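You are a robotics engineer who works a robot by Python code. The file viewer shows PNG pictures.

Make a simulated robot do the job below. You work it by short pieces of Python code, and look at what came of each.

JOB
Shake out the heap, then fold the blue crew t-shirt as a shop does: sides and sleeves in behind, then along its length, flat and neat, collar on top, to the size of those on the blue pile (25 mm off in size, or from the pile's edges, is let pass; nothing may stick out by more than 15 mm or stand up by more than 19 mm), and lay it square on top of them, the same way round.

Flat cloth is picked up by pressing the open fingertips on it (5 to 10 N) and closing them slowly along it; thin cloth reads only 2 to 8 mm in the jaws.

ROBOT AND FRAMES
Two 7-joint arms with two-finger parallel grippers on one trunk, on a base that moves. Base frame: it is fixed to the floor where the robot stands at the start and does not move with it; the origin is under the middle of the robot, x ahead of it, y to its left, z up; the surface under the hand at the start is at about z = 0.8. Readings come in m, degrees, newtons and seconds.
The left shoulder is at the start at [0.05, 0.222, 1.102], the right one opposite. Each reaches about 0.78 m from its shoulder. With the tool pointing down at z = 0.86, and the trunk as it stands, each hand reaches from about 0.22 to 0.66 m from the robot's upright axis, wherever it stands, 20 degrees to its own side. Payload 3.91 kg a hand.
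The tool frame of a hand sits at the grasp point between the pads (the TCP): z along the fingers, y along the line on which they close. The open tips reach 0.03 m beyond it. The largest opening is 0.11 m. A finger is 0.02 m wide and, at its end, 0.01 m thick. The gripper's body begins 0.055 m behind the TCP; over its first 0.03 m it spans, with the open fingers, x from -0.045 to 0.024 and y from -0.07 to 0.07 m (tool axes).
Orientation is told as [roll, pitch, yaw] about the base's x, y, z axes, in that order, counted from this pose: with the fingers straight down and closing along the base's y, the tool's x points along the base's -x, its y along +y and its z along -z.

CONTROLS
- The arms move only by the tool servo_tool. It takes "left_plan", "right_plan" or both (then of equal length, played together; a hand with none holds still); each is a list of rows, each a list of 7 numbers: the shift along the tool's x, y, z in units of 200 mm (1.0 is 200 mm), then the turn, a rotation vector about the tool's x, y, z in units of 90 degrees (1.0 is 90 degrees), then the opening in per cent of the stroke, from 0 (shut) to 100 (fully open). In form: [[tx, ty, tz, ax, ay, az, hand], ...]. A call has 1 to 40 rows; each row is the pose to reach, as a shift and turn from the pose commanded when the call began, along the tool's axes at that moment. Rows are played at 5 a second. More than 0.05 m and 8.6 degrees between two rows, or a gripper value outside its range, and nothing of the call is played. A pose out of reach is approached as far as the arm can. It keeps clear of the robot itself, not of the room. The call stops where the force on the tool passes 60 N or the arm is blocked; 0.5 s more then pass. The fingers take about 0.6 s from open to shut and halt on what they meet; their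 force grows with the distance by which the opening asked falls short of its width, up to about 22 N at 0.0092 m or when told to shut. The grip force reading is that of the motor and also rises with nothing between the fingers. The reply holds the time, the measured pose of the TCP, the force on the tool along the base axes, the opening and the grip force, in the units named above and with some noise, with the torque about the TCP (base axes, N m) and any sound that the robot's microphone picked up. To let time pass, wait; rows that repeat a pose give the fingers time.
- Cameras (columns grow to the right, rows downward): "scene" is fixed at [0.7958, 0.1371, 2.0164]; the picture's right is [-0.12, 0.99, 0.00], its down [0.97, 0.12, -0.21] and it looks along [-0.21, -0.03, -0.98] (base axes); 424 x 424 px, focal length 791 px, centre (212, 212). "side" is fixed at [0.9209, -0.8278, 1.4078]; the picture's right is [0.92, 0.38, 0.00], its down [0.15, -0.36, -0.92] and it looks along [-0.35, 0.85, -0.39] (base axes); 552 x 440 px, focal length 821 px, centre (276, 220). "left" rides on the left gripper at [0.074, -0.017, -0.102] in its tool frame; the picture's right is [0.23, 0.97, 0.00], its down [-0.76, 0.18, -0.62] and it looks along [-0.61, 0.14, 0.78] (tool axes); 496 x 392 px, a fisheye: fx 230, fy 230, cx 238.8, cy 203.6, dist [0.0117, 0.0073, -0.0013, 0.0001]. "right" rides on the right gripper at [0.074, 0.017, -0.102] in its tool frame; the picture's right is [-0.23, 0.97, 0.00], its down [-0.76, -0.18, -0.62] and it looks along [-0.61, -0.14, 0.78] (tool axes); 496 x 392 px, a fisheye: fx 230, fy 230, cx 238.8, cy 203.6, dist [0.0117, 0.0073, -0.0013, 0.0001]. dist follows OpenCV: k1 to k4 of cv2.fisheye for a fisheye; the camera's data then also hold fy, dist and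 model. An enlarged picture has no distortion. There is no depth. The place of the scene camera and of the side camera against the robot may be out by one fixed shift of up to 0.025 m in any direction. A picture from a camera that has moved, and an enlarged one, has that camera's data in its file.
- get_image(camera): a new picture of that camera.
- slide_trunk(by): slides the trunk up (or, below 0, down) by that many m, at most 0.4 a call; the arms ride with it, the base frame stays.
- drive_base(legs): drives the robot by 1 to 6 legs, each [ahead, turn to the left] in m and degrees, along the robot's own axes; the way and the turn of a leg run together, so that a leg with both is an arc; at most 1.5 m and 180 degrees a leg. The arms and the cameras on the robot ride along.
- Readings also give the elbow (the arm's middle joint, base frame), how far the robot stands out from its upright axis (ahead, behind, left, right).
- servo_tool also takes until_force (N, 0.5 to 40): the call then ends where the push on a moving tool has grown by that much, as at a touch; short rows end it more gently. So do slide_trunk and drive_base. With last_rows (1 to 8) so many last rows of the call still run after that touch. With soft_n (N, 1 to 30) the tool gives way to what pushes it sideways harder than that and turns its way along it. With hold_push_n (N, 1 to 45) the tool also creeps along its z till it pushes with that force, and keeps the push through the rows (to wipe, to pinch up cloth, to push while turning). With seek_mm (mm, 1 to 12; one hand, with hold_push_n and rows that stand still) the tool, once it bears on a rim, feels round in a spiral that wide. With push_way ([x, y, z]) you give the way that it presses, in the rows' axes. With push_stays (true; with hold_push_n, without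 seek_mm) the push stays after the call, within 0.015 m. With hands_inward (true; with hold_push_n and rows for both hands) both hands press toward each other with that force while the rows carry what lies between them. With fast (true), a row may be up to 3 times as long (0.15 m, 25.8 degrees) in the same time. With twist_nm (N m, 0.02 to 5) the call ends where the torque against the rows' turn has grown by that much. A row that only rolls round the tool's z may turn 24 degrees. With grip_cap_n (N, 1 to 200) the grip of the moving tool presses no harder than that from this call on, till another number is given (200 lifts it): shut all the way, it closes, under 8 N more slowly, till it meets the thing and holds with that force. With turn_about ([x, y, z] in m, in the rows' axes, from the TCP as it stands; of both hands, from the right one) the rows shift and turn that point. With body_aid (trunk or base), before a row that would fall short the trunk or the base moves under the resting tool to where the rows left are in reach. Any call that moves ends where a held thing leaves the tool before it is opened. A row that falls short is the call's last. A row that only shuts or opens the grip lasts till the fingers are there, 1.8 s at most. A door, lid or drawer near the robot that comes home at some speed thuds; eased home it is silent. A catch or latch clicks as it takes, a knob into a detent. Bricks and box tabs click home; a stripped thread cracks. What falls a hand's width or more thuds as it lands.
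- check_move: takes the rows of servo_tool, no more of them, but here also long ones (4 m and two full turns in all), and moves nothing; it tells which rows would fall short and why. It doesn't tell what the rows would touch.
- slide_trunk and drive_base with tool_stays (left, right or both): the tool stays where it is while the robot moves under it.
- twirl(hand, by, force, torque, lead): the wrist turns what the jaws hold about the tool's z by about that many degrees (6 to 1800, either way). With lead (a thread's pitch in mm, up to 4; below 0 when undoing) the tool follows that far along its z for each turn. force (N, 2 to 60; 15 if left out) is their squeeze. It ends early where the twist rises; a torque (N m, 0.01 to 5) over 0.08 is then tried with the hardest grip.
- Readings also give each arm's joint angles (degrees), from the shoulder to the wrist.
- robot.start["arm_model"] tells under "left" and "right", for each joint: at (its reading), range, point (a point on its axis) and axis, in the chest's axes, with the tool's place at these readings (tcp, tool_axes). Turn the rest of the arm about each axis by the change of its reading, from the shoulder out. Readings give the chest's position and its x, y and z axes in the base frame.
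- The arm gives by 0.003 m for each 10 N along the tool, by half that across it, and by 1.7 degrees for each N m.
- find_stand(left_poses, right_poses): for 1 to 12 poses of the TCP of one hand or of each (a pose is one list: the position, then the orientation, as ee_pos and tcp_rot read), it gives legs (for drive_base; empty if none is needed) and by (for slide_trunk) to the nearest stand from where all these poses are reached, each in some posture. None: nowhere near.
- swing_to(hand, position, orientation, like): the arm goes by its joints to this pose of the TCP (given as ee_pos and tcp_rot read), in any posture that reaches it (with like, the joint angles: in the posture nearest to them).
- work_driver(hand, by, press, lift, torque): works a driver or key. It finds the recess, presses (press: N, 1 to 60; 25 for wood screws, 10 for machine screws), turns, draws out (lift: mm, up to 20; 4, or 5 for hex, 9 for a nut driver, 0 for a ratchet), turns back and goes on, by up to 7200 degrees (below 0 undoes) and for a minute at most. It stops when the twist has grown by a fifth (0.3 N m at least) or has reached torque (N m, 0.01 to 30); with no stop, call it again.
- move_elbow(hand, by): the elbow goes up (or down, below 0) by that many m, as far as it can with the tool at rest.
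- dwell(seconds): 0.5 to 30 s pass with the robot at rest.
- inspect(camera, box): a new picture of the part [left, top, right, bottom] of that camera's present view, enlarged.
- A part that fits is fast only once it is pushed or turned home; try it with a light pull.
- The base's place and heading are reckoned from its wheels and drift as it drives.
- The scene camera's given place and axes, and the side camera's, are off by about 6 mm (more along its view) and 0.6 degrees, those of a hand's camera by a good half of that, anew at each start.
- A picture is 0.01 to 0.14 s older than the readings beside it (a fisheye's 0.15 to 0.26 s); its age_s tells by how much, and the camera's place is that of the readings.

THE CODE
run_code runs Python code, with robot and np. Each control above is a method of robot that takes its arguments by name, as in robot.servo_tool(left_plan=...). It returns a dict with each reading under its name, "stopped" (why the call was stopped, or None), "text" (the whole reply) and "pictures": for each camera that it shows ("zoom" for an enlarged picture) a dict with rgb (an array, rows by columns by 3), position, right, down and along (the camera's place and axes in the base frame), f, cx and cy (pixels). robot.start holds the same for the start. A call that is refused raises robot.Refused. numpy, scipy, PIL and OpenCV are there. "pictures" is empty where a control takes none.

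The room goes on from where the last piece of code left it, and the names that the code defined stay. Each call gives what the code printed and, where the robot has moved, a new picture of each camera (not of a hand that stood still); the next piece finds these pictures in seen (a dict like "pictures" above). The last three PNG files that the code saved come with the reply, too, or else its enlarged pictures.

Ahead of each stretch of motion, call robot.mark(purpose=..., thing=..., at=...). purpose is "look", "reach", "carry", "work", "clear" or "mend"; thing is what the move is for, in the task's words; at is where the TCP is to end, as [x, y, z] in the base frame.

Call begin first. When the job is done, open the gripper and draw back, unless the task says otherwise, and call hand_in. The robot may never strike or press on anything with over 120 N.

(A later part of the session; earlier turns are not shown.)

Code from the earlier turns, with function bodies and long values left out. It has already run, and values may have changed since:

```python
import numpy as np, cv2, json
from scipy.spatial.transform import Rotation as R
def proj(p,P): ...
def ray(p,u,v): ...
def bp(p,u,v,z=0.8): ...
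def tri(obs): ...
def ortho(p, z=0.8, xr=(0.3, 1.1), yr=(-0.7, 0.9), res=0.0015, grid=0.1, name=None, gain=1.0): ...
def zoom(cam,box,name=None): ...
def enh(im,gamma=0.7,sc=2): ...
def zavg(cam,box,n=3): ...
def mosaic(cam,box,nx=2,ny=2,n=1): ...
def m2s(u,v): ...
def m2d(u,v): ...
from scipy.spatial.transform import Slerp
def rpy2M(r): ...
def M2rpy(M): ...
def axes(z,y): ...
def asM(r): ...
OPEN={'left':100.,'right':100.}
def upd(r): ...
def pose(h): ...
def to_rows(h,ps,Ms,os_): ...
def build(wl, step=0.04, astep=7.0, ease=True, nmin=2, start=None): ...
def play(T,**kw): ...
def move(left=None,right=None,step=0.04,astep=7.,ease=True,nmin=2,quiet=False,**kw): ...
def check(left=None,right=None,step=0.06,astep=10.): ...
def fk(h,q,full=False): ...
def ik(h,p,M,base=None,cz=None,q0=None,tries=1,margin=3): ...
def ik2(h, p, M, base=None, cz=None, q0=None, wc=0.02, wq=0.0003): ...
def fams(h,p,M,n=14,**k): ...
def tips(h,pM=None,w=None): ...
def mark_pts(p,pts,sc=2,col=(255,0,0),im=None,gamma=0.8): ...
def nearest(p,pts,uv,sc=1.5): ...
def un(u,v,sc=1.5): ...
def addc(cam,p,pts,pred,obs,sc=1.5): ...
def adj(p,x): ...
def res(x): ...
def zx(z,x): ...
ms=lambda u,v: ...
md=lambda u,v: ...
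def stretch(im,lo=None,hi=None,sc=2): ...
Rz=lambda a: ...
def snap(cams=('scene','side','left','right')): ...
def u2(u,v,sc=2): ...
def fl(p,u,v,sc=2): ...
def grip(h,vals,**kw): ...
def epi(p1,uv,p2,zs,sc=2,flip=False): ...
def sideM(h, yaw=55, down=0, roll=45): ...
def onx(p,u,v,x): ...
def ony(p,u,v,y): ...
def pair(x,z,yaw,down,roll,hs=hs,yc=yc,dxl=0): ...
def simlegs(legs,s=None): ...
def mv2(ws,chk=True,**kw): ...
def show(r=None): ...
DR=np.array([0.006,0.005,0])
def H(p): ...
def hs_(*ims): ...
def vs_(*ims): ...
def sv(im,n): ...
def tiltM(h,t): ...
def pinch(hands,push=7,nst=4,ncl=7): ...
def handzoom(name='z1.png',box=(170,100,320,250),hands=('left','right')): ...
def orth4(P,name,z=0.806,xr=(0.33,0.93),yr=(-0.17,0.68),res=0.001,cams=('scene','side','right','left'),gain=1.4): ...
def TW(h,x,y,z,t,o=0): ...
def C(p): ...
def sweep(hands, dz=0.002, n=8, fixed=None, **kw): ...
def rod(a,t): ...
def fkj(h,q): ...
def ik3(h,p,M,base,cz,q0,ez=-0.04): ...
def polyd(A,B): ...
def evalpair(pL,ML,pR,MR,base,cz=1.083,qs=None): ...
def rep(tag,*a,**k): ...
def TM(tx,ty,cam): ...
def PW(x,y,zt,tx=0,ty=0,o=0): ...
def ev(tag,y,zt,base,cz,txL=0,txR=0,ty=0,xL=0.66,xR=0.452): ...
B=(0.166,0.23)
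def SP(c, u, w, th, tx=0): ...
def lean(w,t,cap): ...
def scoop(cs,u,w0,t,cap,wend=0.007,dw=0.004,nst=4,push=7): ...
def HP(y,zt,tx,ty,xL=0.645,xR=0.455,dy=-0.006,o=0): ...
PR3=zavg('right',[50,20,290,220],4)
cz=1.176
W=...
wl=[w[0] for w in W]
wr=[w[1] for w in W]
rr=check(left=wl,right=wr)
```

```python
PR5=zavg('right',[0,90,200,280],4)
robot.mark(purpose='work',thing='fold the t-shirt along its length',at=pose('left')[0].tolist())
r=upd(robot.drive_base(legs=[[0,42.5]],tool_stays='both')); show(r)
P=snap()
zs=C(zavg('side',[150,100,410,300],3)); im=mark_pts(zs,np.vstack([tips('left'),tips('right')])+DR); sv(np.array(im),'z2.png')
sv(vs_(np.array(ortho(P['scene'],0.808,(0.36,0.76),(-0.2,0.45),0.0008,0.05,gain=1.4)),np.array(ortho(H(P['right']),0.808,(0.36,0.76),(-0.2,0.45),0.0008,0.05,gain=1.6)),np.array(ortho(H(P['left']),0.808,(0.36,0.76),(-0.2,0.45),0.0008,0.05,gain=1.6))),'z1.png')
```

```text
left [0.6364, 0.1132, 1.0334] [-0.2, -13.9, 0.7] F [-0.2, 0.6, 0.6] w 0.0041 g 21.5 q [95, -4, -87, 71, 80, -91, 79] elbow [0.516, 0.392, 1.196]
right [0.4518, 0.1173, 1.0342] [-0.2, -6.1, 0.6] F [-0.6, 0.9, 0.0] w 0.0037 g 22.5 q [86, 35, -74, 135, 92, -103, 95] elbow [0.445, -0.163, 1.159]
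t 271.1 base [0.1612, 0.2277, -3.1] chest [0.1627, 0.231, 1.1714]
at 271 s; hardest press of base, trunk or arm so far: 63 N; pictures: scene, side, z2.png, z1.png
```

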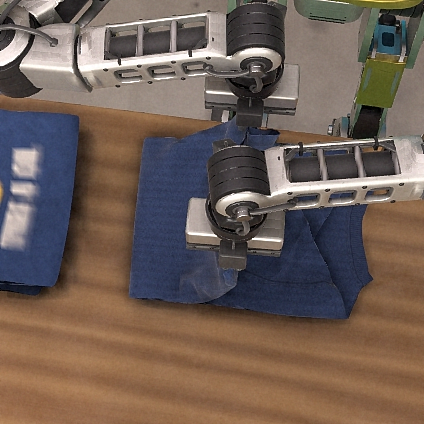

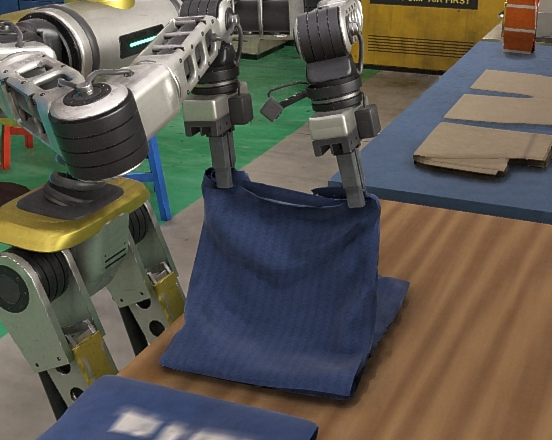

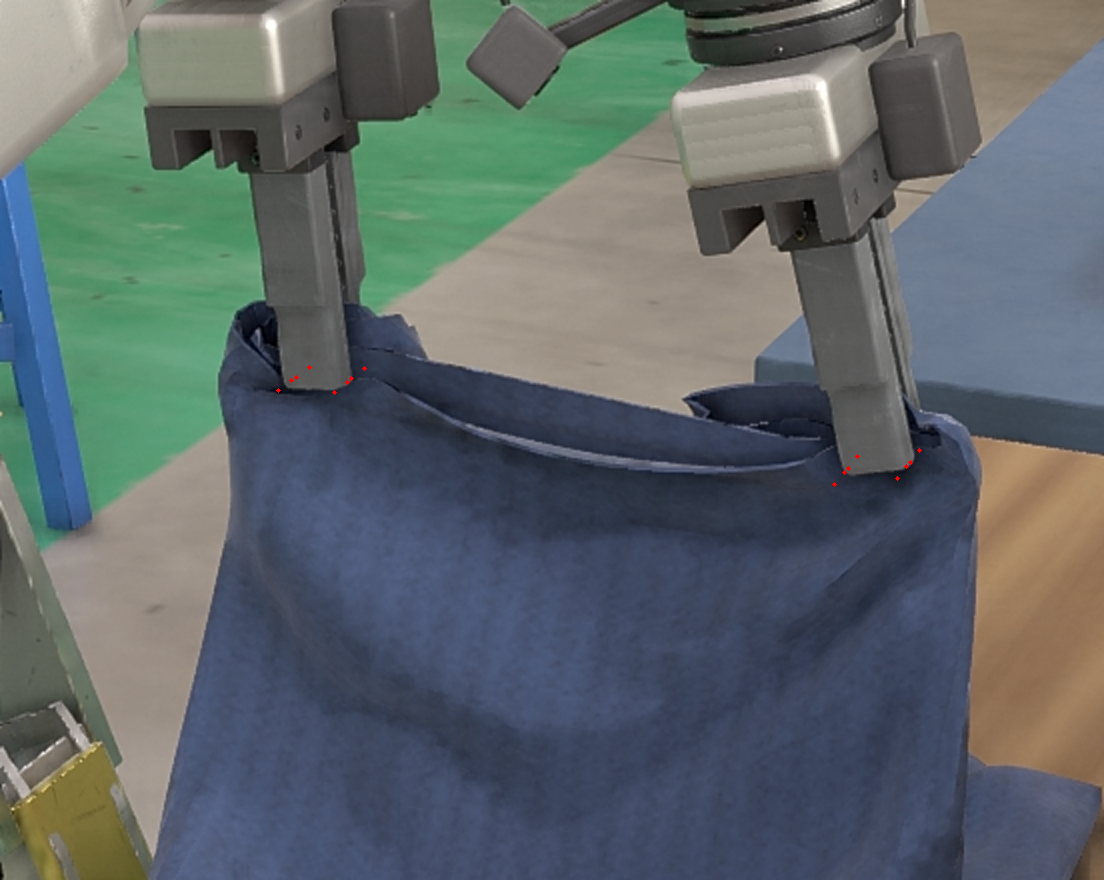

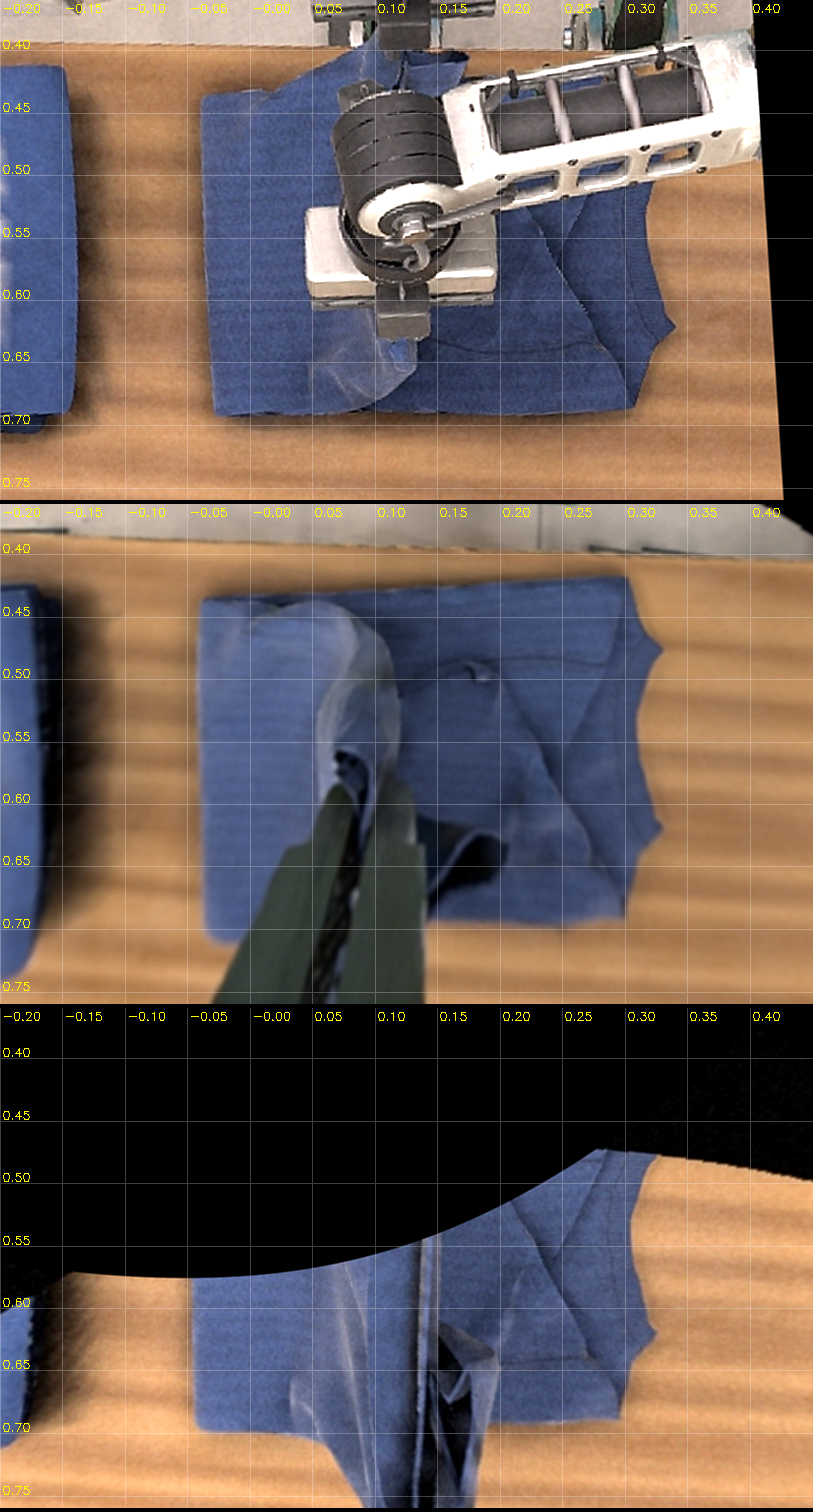

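```python
DR=np.array([0.003,0.011,0])
def HQ(y,zt,txL,txR,ty,xL=0.643,xR=0.453,dy=-0.002,o=0): return PW(xL,y+dy,zt,txL,ty,o),PW(xR,y,zt,txR,ty,o)
W=[HQ(0.160,1.000,11,4,-4),HQ(0.208,0.948,6,2,-8),HQ(0.242,0.885,2,0,-10),HQ(0.256,0.824,0,0,-10)]
wl=[w[0] for w in W]; wr=[w[1] for w in W]
rr=check(left=wl,right=wr)
if 'short' not in rr['text']:
    robot.mark(purpose='work',thing='fold the t-shirt along its length: lay the hem at the shoulders',at=wl[-1][0].tolist())
    r=move(left=wl,right=wr,step=0.025)
    P=snap()
    a=zavg('left',[130,20,350,240],2); b=zavg('right',[130,40,350,260],2)
    sv(hs_(enh(a['rgb']*1.4),enh(b['rgb']*1.6)),'z1.png')
    sv(enh(zavg('side',[140,210,430,420],3)['rgb']*1.3),'z2.png')
    sv(np.array(ortho(P['scene'],0.81,(0.36,0.76),(-0.2,0.45),0.0007,0.05,gain=1.4)),'z3.png')
```

```text
5 rows: every row is in reach
left joints allow a turn about the tool's z of: [230.0, -110.0] | right joints allow a turn about the tool's z of: [80.0, -270.0]
left [0.6432, 0.2598, 0.8536] [-10.0, 0.0, 0.2] F [-0.7, 0.8, 2.8] w 0.0041 g 21.8 q [72, 24, -89, 83, 79, -73, 62] elbow [0.497, 0.537, 1.087]
right [0.4525, 0.2616, 0.8533] [-9.9, -0.1, 0.3] F [-0.8, 0.0, 1.1] w 0.0037 g 22.3 q [77, -1, -104, 101, 76, -89, 101] elbow [0.489, 0.014, 1.099]
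t 274.3 base [0.1612, 0.2277, -3.1] chest [0.1626, 0.2312, 1.1718]
at 275 s; hardest press of base, trunk or arm so far: 63 N; pictures: scene, right, left, side, z1.png, z2.png, z3.png
```

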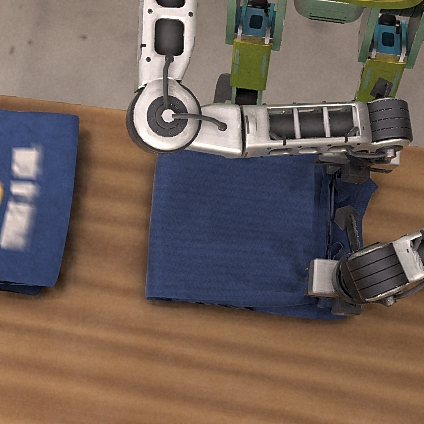

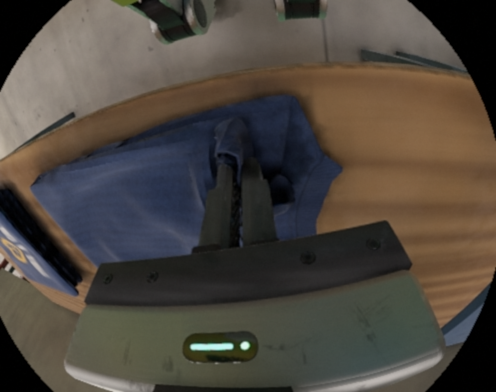

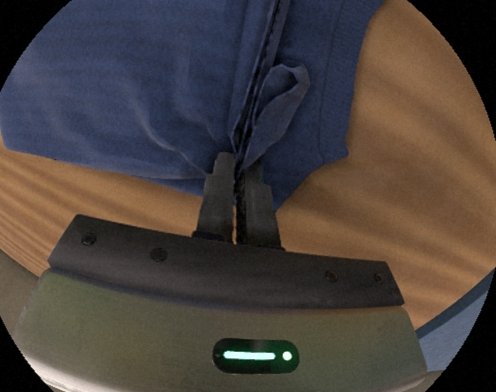

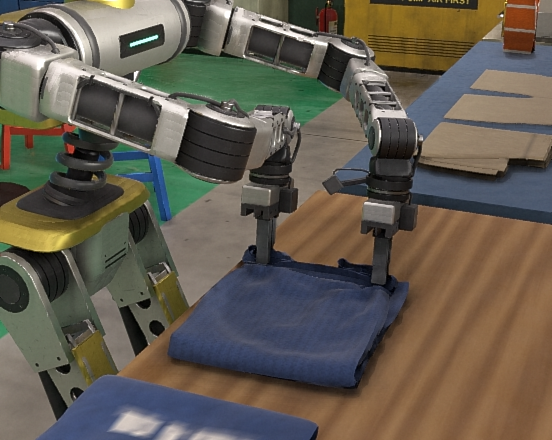

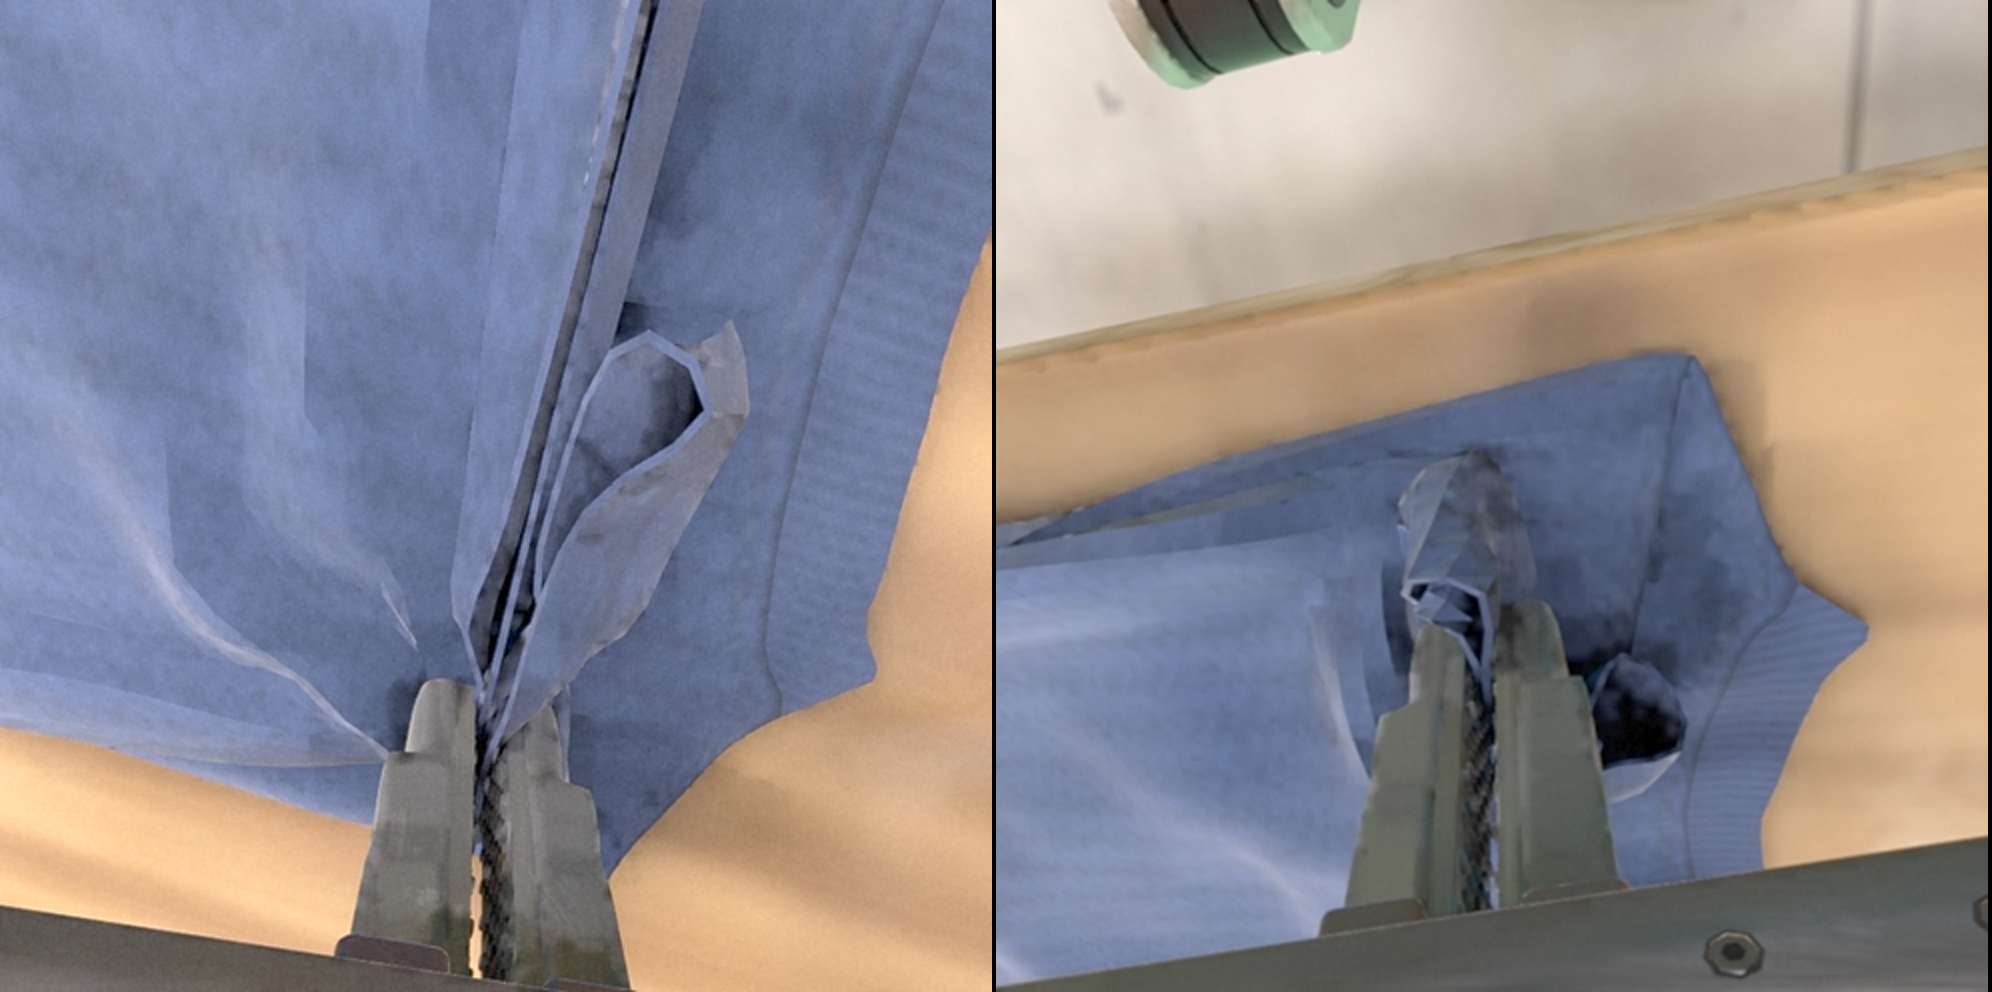

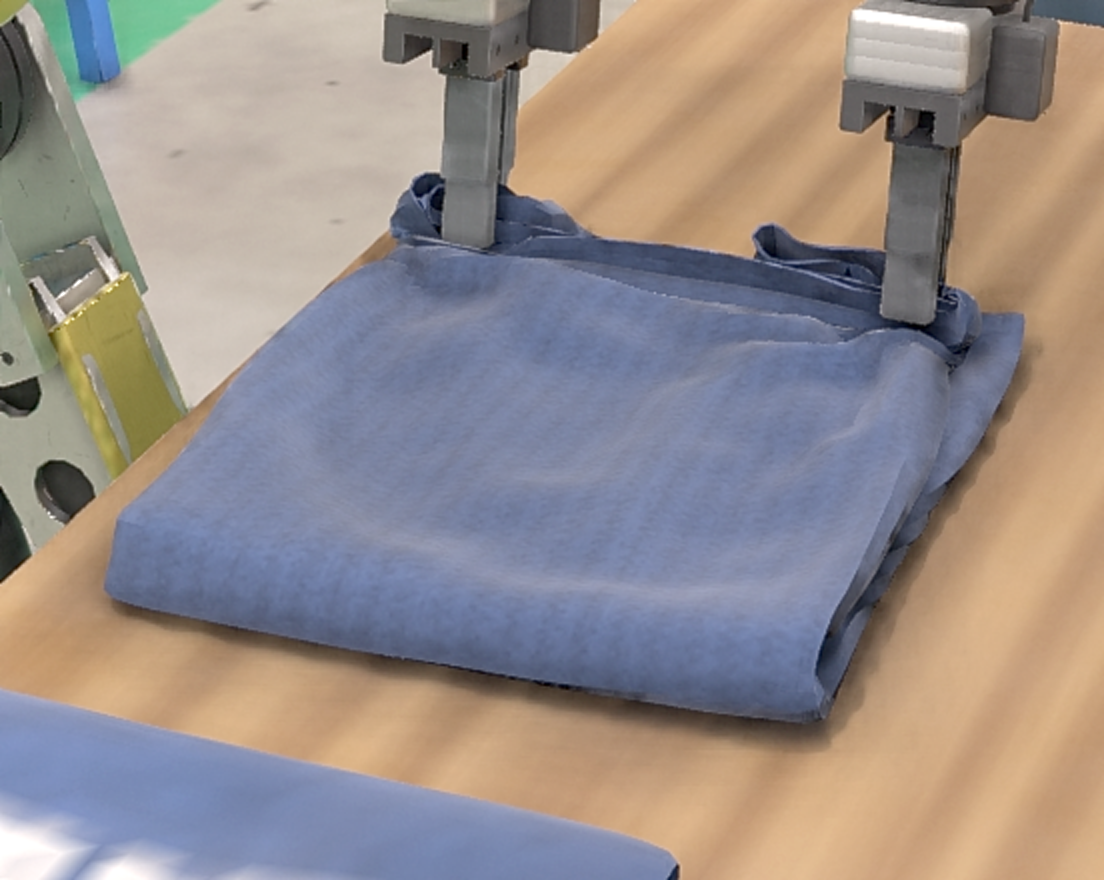

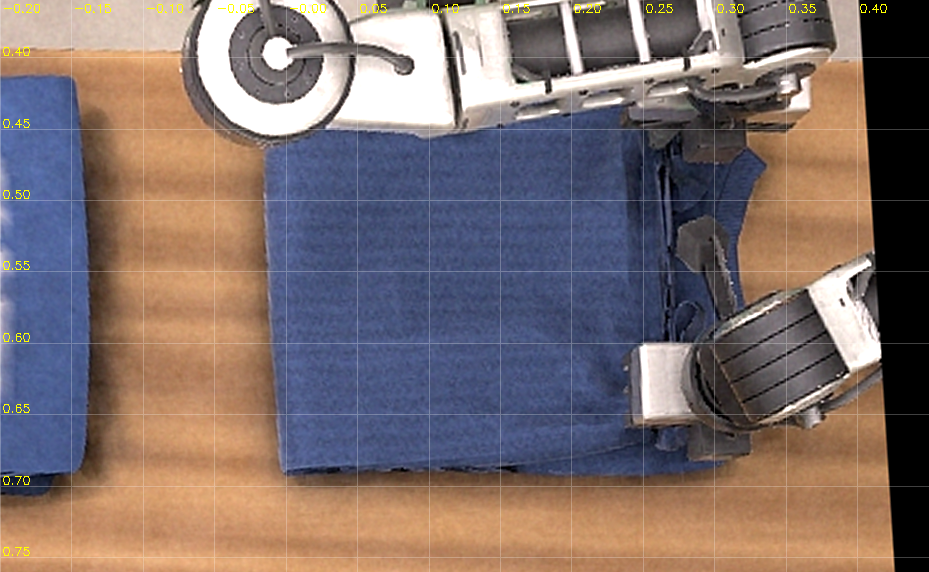

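```python
a=zavg('left',[170,60,390,260],3); b=zavg('right',[170,60,390,260],3)
oa=ortho(a,0.804,(0.56,0.72),(0.20,0.35),0.0002,0.02,gain=1.7); ob=ortho(b,0.804,(0.38,0.54),(0.20,0.35),0.0002,0.02,gain=2.0)
sv(hs_(np.array(oa),np.array(ob)),'z1.png')
```

```text
at 275 s; hardest press of base, trunk or arm so far: 63 N; pictures: z1.png
```

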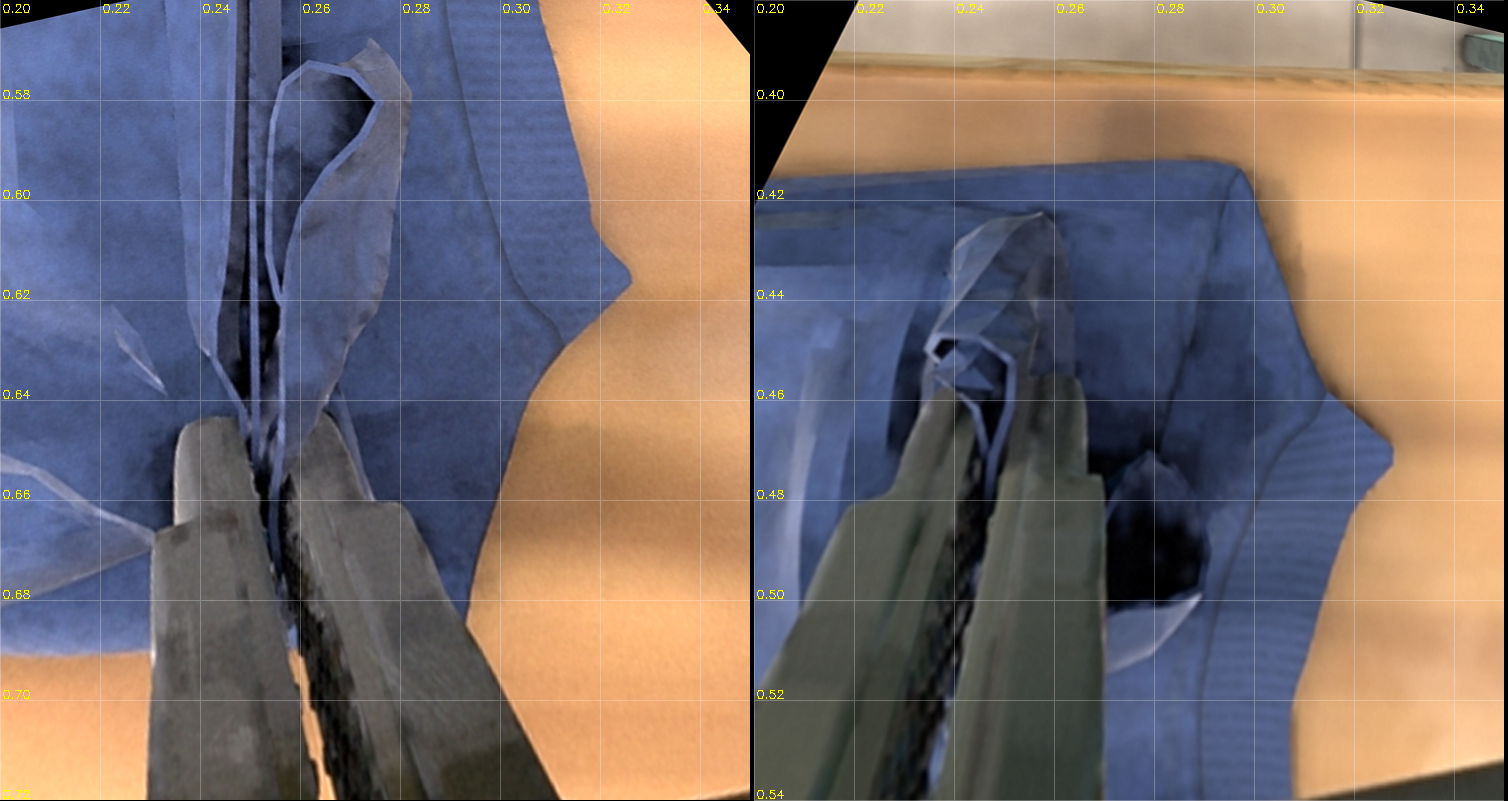

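```python
cs={'left':np.array([0.649,0.249,0.818]),'right':np.array([0.446,0.256,0.818])}
w0=0.062; th0=9.0
wl=[PW(0.644,0.258,0.821,0,-10),SP([0.644,0.255,0.820],1,0.012,9.5),SP(cs['left'],1,w0,th0)]
wr=[PW(0.452,0.266,0.821,0,-10),SP([0.452,0.263,0.820],1,0.012,9.5),SP(cs['right'],1,w0,th0)]
def lin(a,b,n): 
    S=Slerp([0,1],R.from_matrix([a[1],b[1]])); return [(a[0]+(b[0]-a[0])*t,S(t).as_matrix(),a[2]+(b[2]-a[2])*t) for t in np.arange(1,n+1)/n]
def seq(h,ws,ns):
    p,M=pose(h); a=(p,M,OPEN[h]); L=[]
    for w,n in zip(ws,ns): L+=lin(a,w,n); a=w
    return ([l[0] for l in L],[l[1] for l in L],[l[2] for l in L])
robot.mark(purpose='reach',thing='hem and shoulders of the folded t-shirt',at=wl[-1][0].tolist())
r=play({'left':seq('left',wl,[2,1,6]),'right':seq('right',wr,[2,1,6])}); show(r)
a=zavg('left',[140,60,340,260],2); b=zavg('right',[140,60,340,260],2)
sv(hs_(enh(a['rgb']*1.4),enh(b['rgb']*1.6)),'z1.png')
sv(enh(zavg('side',[210,220,430,340],3)['rgb']*1.3),'z2.png')
```

```text
left joints allow a turn about the tool's z of: [230.0, -110.0] | right joints allow a turn about the tool's z of: [80.0, -270.0]
left [0.6487, 0.2842, 0.8425] [-9.2, 0.0, -0.3] F [-0.5, 0.6, 1.7] w 0.0619 g 0.0 q [71, 26, -89, 82, 79, -72, 59] elbow [0.492, 0.551, 1.083]
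right [0.4465, 0.2911, 0.8432] [-9.4, 0.3, -0.1] F [-1.3, -1.0, -0.6] w 0.0615 g 0.0 q [74, -6, -104, 95, 75, -89, 101] elbow [0.485, 0.042, 1.088]
t 277.0 base [0.1612, 0.2277, -3.1] chest [0.1627, 0.2313, 1.1718]
at 277 s; hardest press of base, trunk or arm so far: 63 N; pictures: scene, right, left, side, z1.png, z2.png
```

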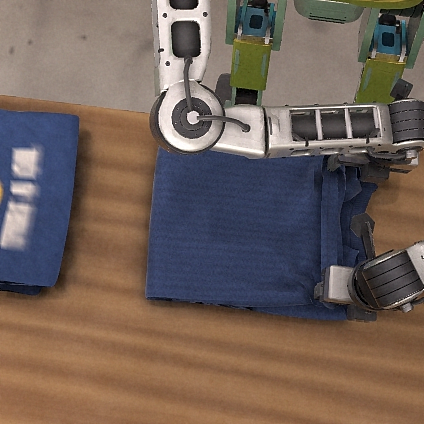

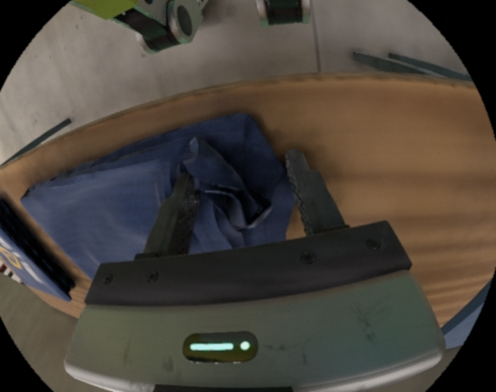

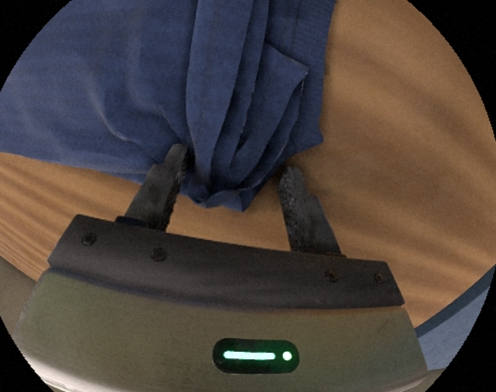

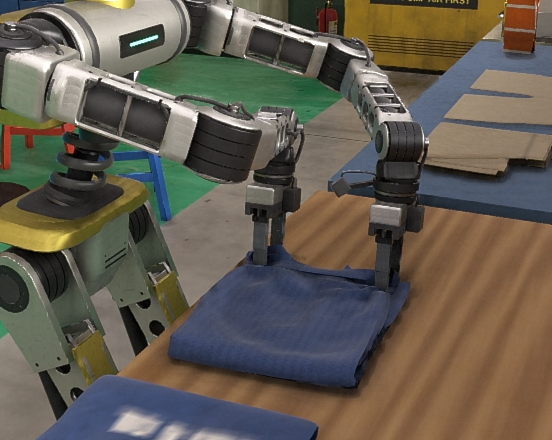

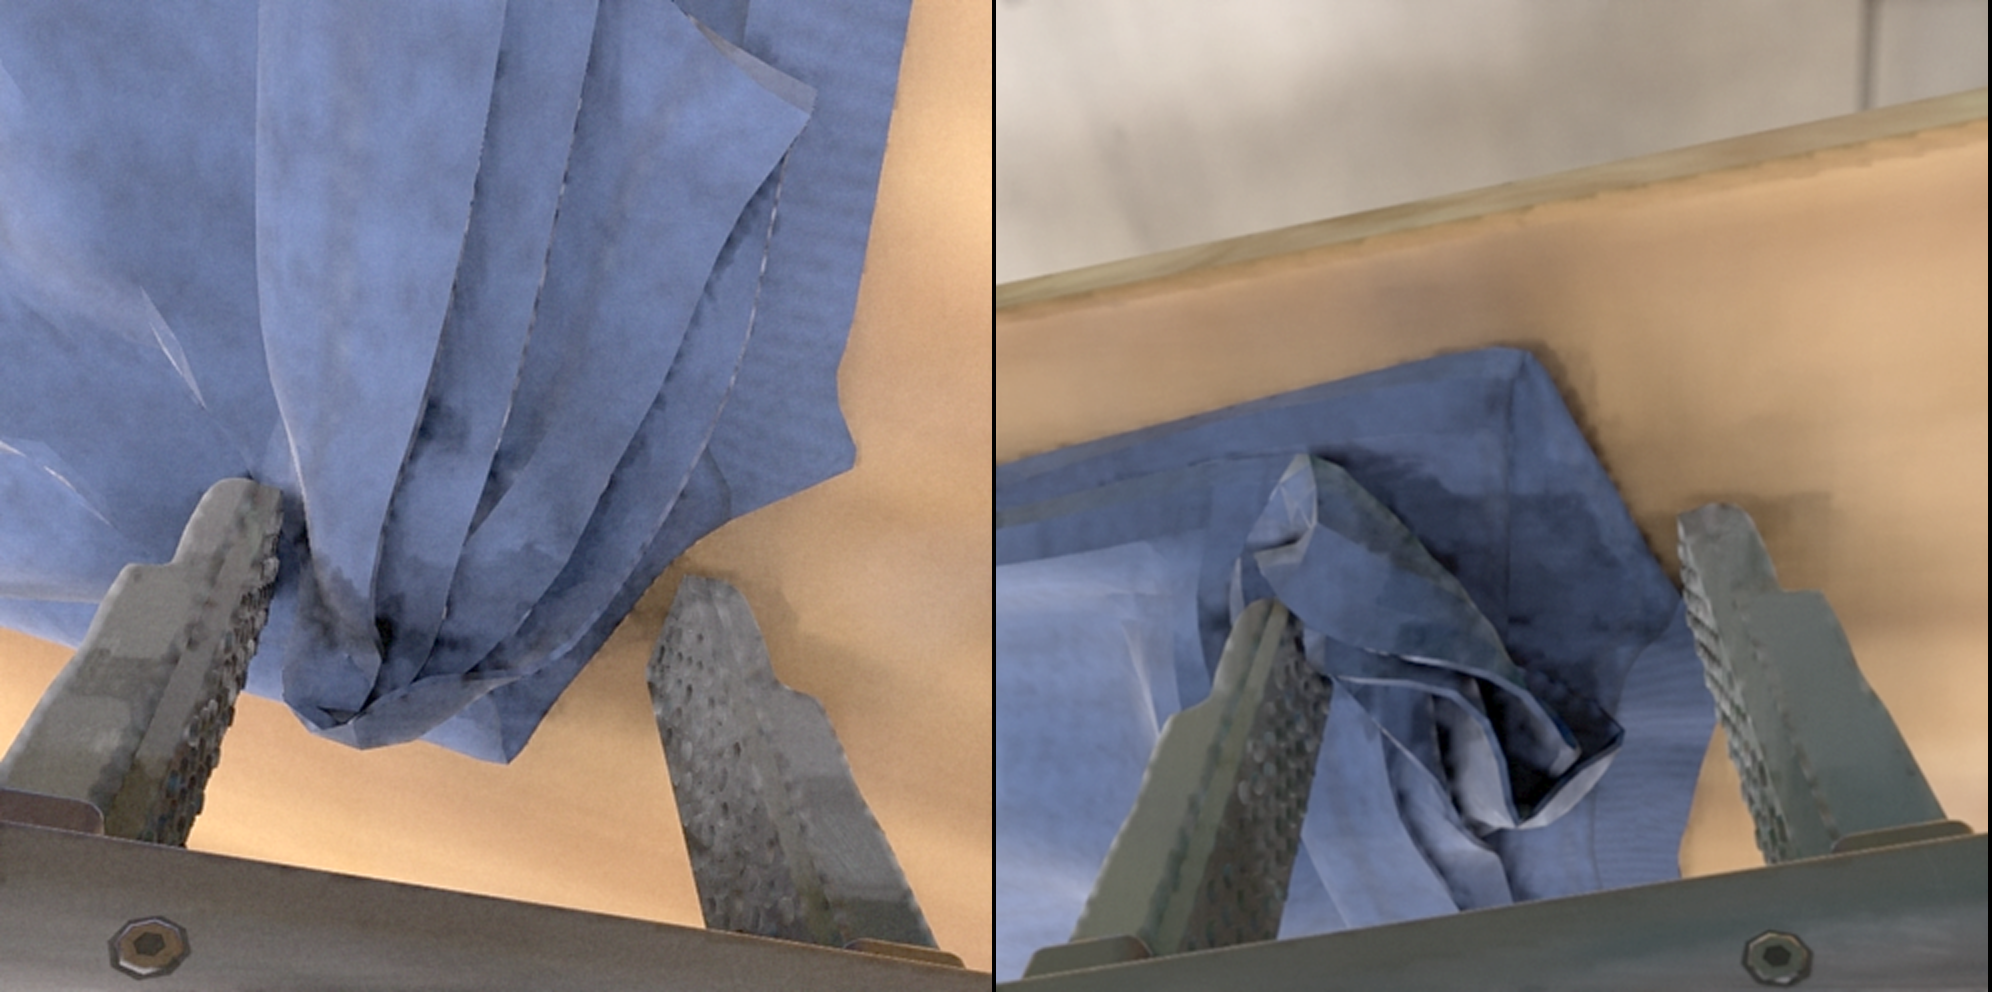

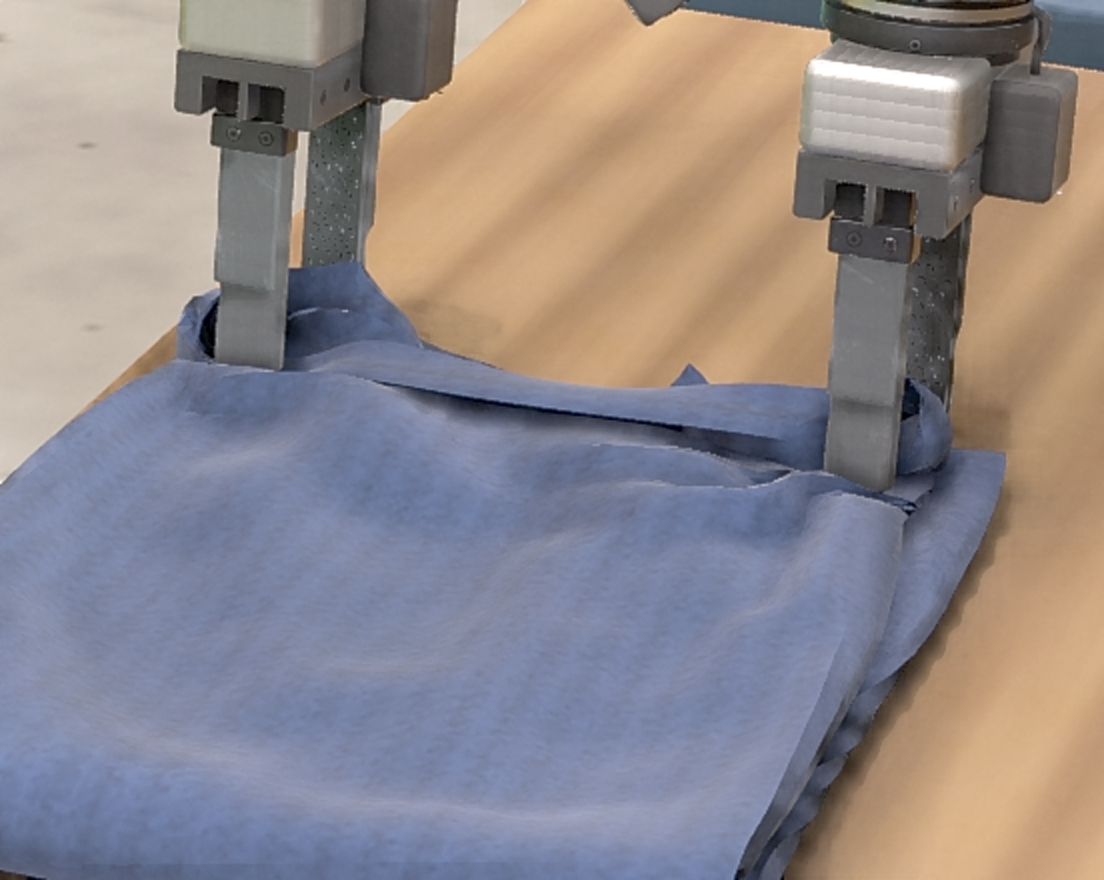

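```python
wl=[SP([0.651,0.254,0.815],1,w0,7),SP([0.660,0.288,0.8135],1,w0,7),SP([0.661,0.296,0.818],1,w0,7),SP([0.656,0.280,0.845],1,w0,8)]
wr=[SP([0.444,0.261,0.815],1,w0,7),SP([0.436,0.295,0.8135],1,w0,7),SP([0.435,0.303,0.818],1,w0,7),SP([0.440,0.287,0.845],1,w0,8)]
rr=check(left=wl,right=wr)
if 'short' not in rr['text']:
    robot.mark(purpose='work',thing='smooth the hem of the t-shirt',at=wl[-1][0].tolist())
    r=play({'left':seq('left',wl,[1,4,1,2]),'right':seq('right',wr,[1,4,1,2])}); show(r)
    a=zavg('left',[90,50,310,270],2); b=zavg('right',[90,60,310,280],2)
    sv(hs_(enh(a['rgb']*1.4),enh(b['rgb']*1.6)),'z1.png')
    sv(enh(zavg('side',[210,220,430,340],3)['rgb']*1.3),'z2.png')
```

```text
2 rows: every row is in reach
left joints allow a turn about the tool's z of: [230.0, -110.0] | right joints allow a turn about the tool's z of: [70.0, -270.0]
left [0.6562, 0.3148, 0.8709] [-7.5, 0.1, 0.2] F [-1.3, -0.4, -0.2] w 0.0619 g 0.2 q [75, 31, -88, 85, 82, -76, 57] elbow [0.489, 0.571, 1.1]
right [0.4396, 0.3216, 0.8708] [-7.6, 0.0, -0.1] F [-2.0, 0.8, -0.5] w 0.0615 g 0.0 q [76, -10, -100, 93, 78, -90, 103] elbow [0.484, 0.064, 1.099]
t 279.1 base [0.1612, 0.2277, -3.1] chest [0.1627, 0.2313, 1.1705]
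at 279 s; hardest press of base, trunk or arm so far: 63 N; pictures: scene, right, left, side, z1.png, z2.png
```

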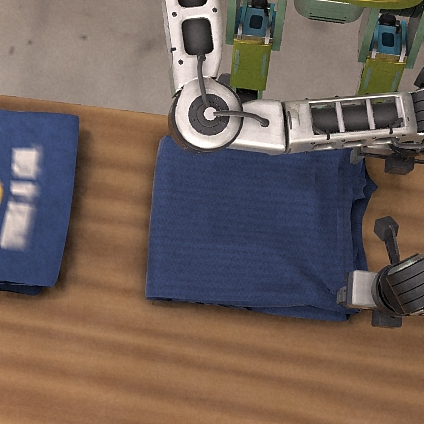

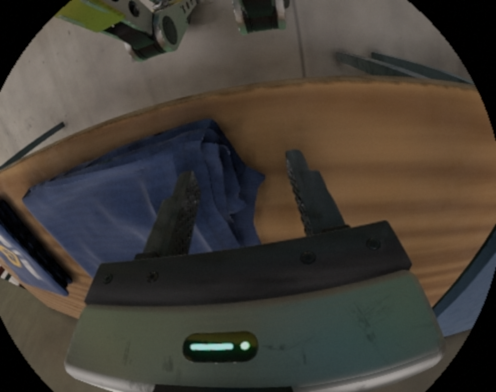

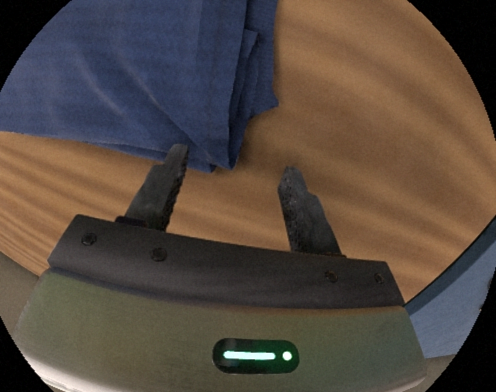

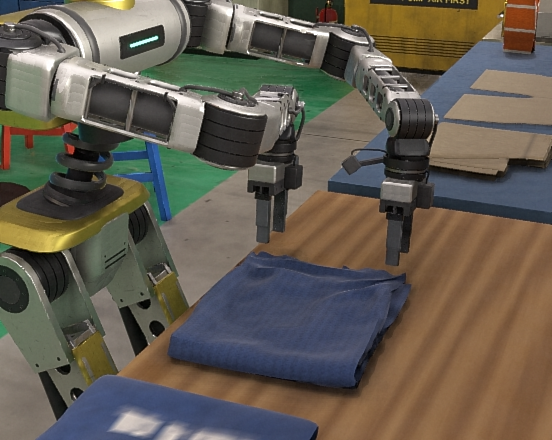

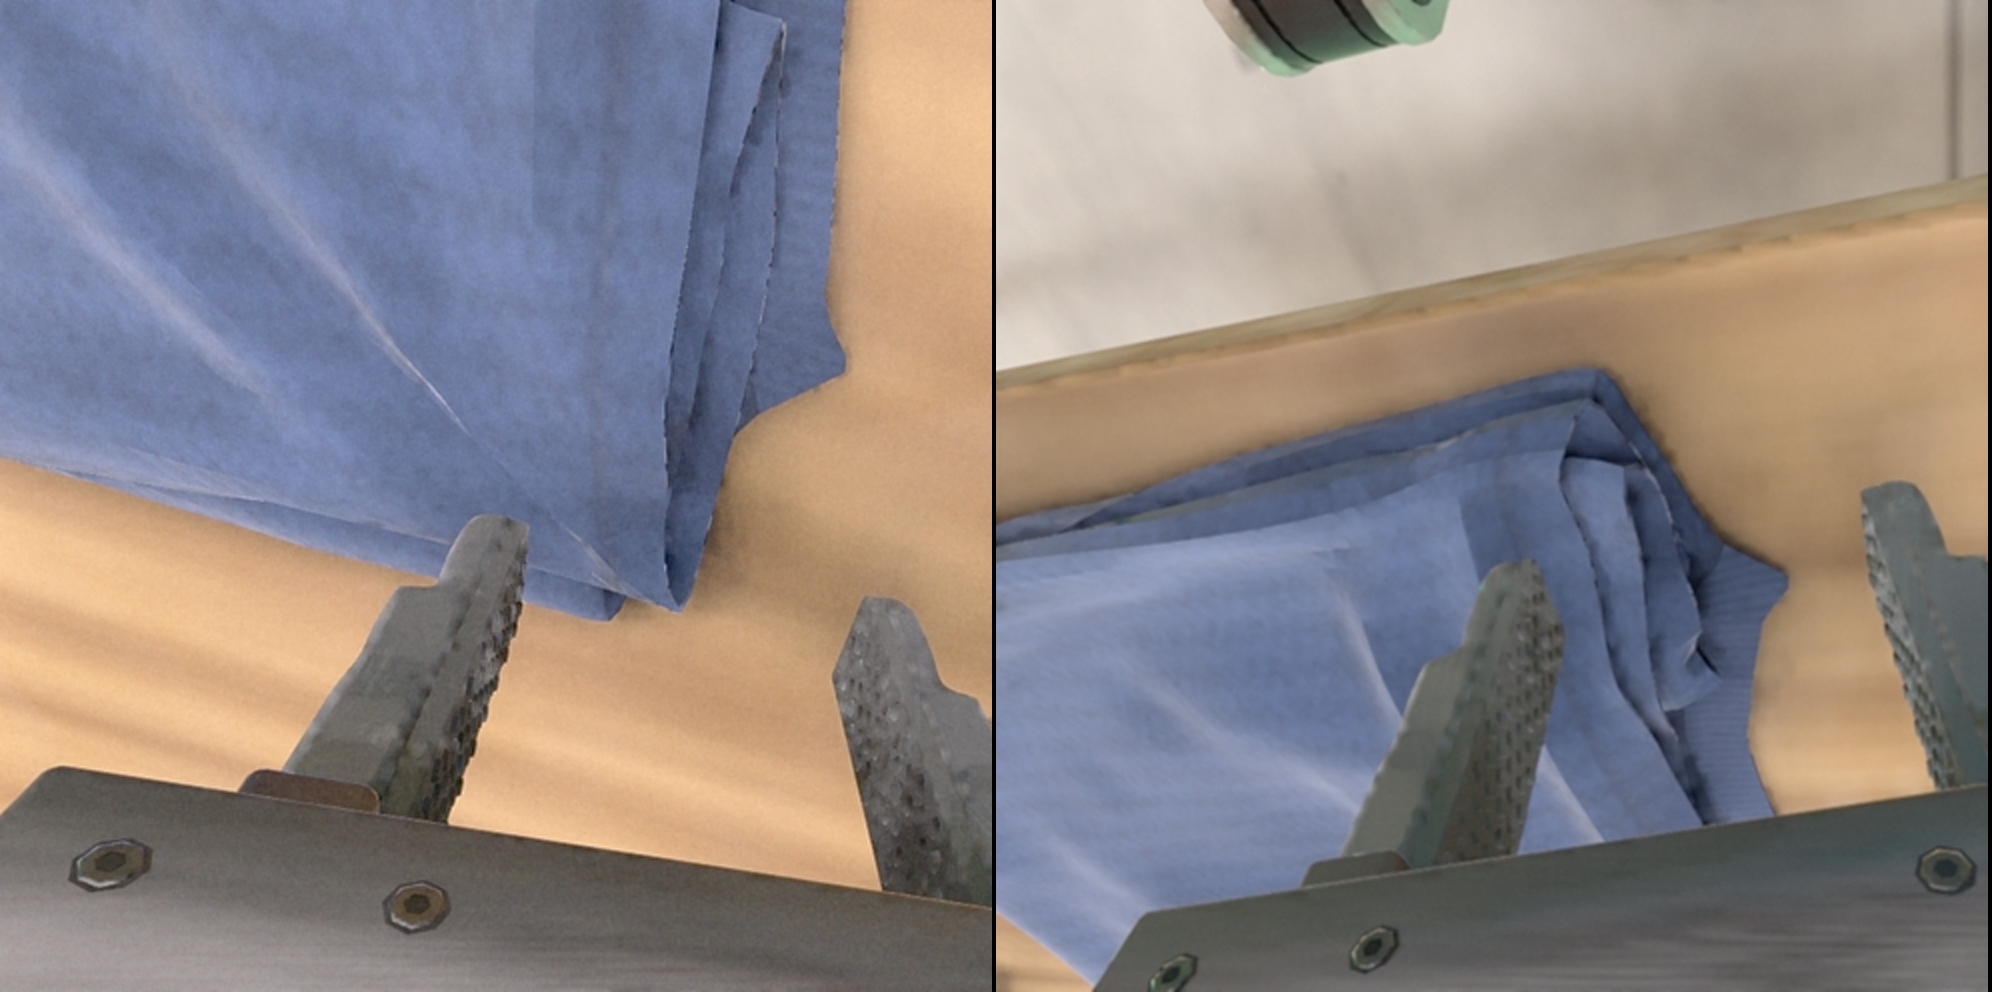

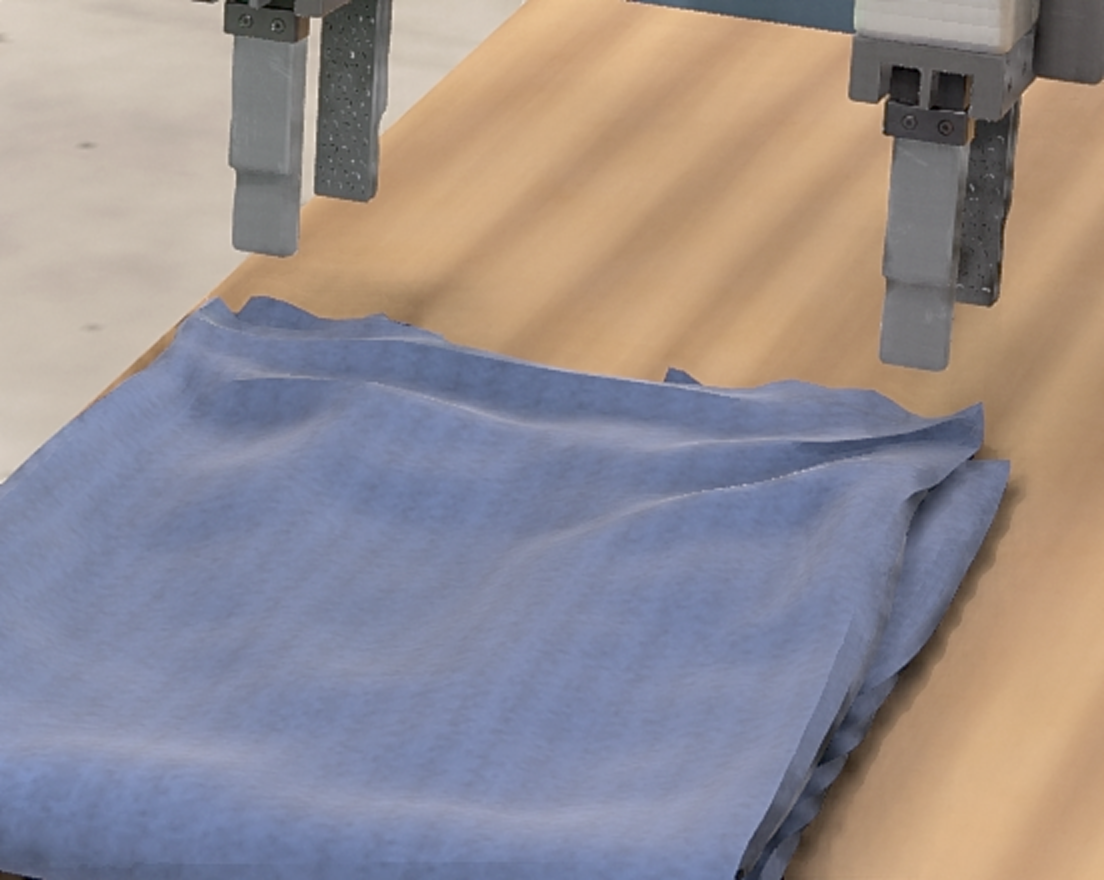

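```python
oa=ortho(a,0.81,(0.56,0.72),(0.20,0.35),0.0002,0.02,gain=1.7); ob=ortho(b,0.81,(0.38,0.54),(0.20,0.35),0.0002,0.02,gain=2.0)
sv(hs_(np.array(oa),np.array(ob)),'z1.png')
zs=C(zavg('scene',[120,100,400,380],4))
sv(np.array(ortho(zs,0.812,(0.38,0.73),(-0.05,0.38),0.0004,0.05,gain=1.5)),'z2.png')
```

```text
at 279 s; hardest press of base, trunk or arm so far: 63 N; pictures: z1.png, z2.png
```

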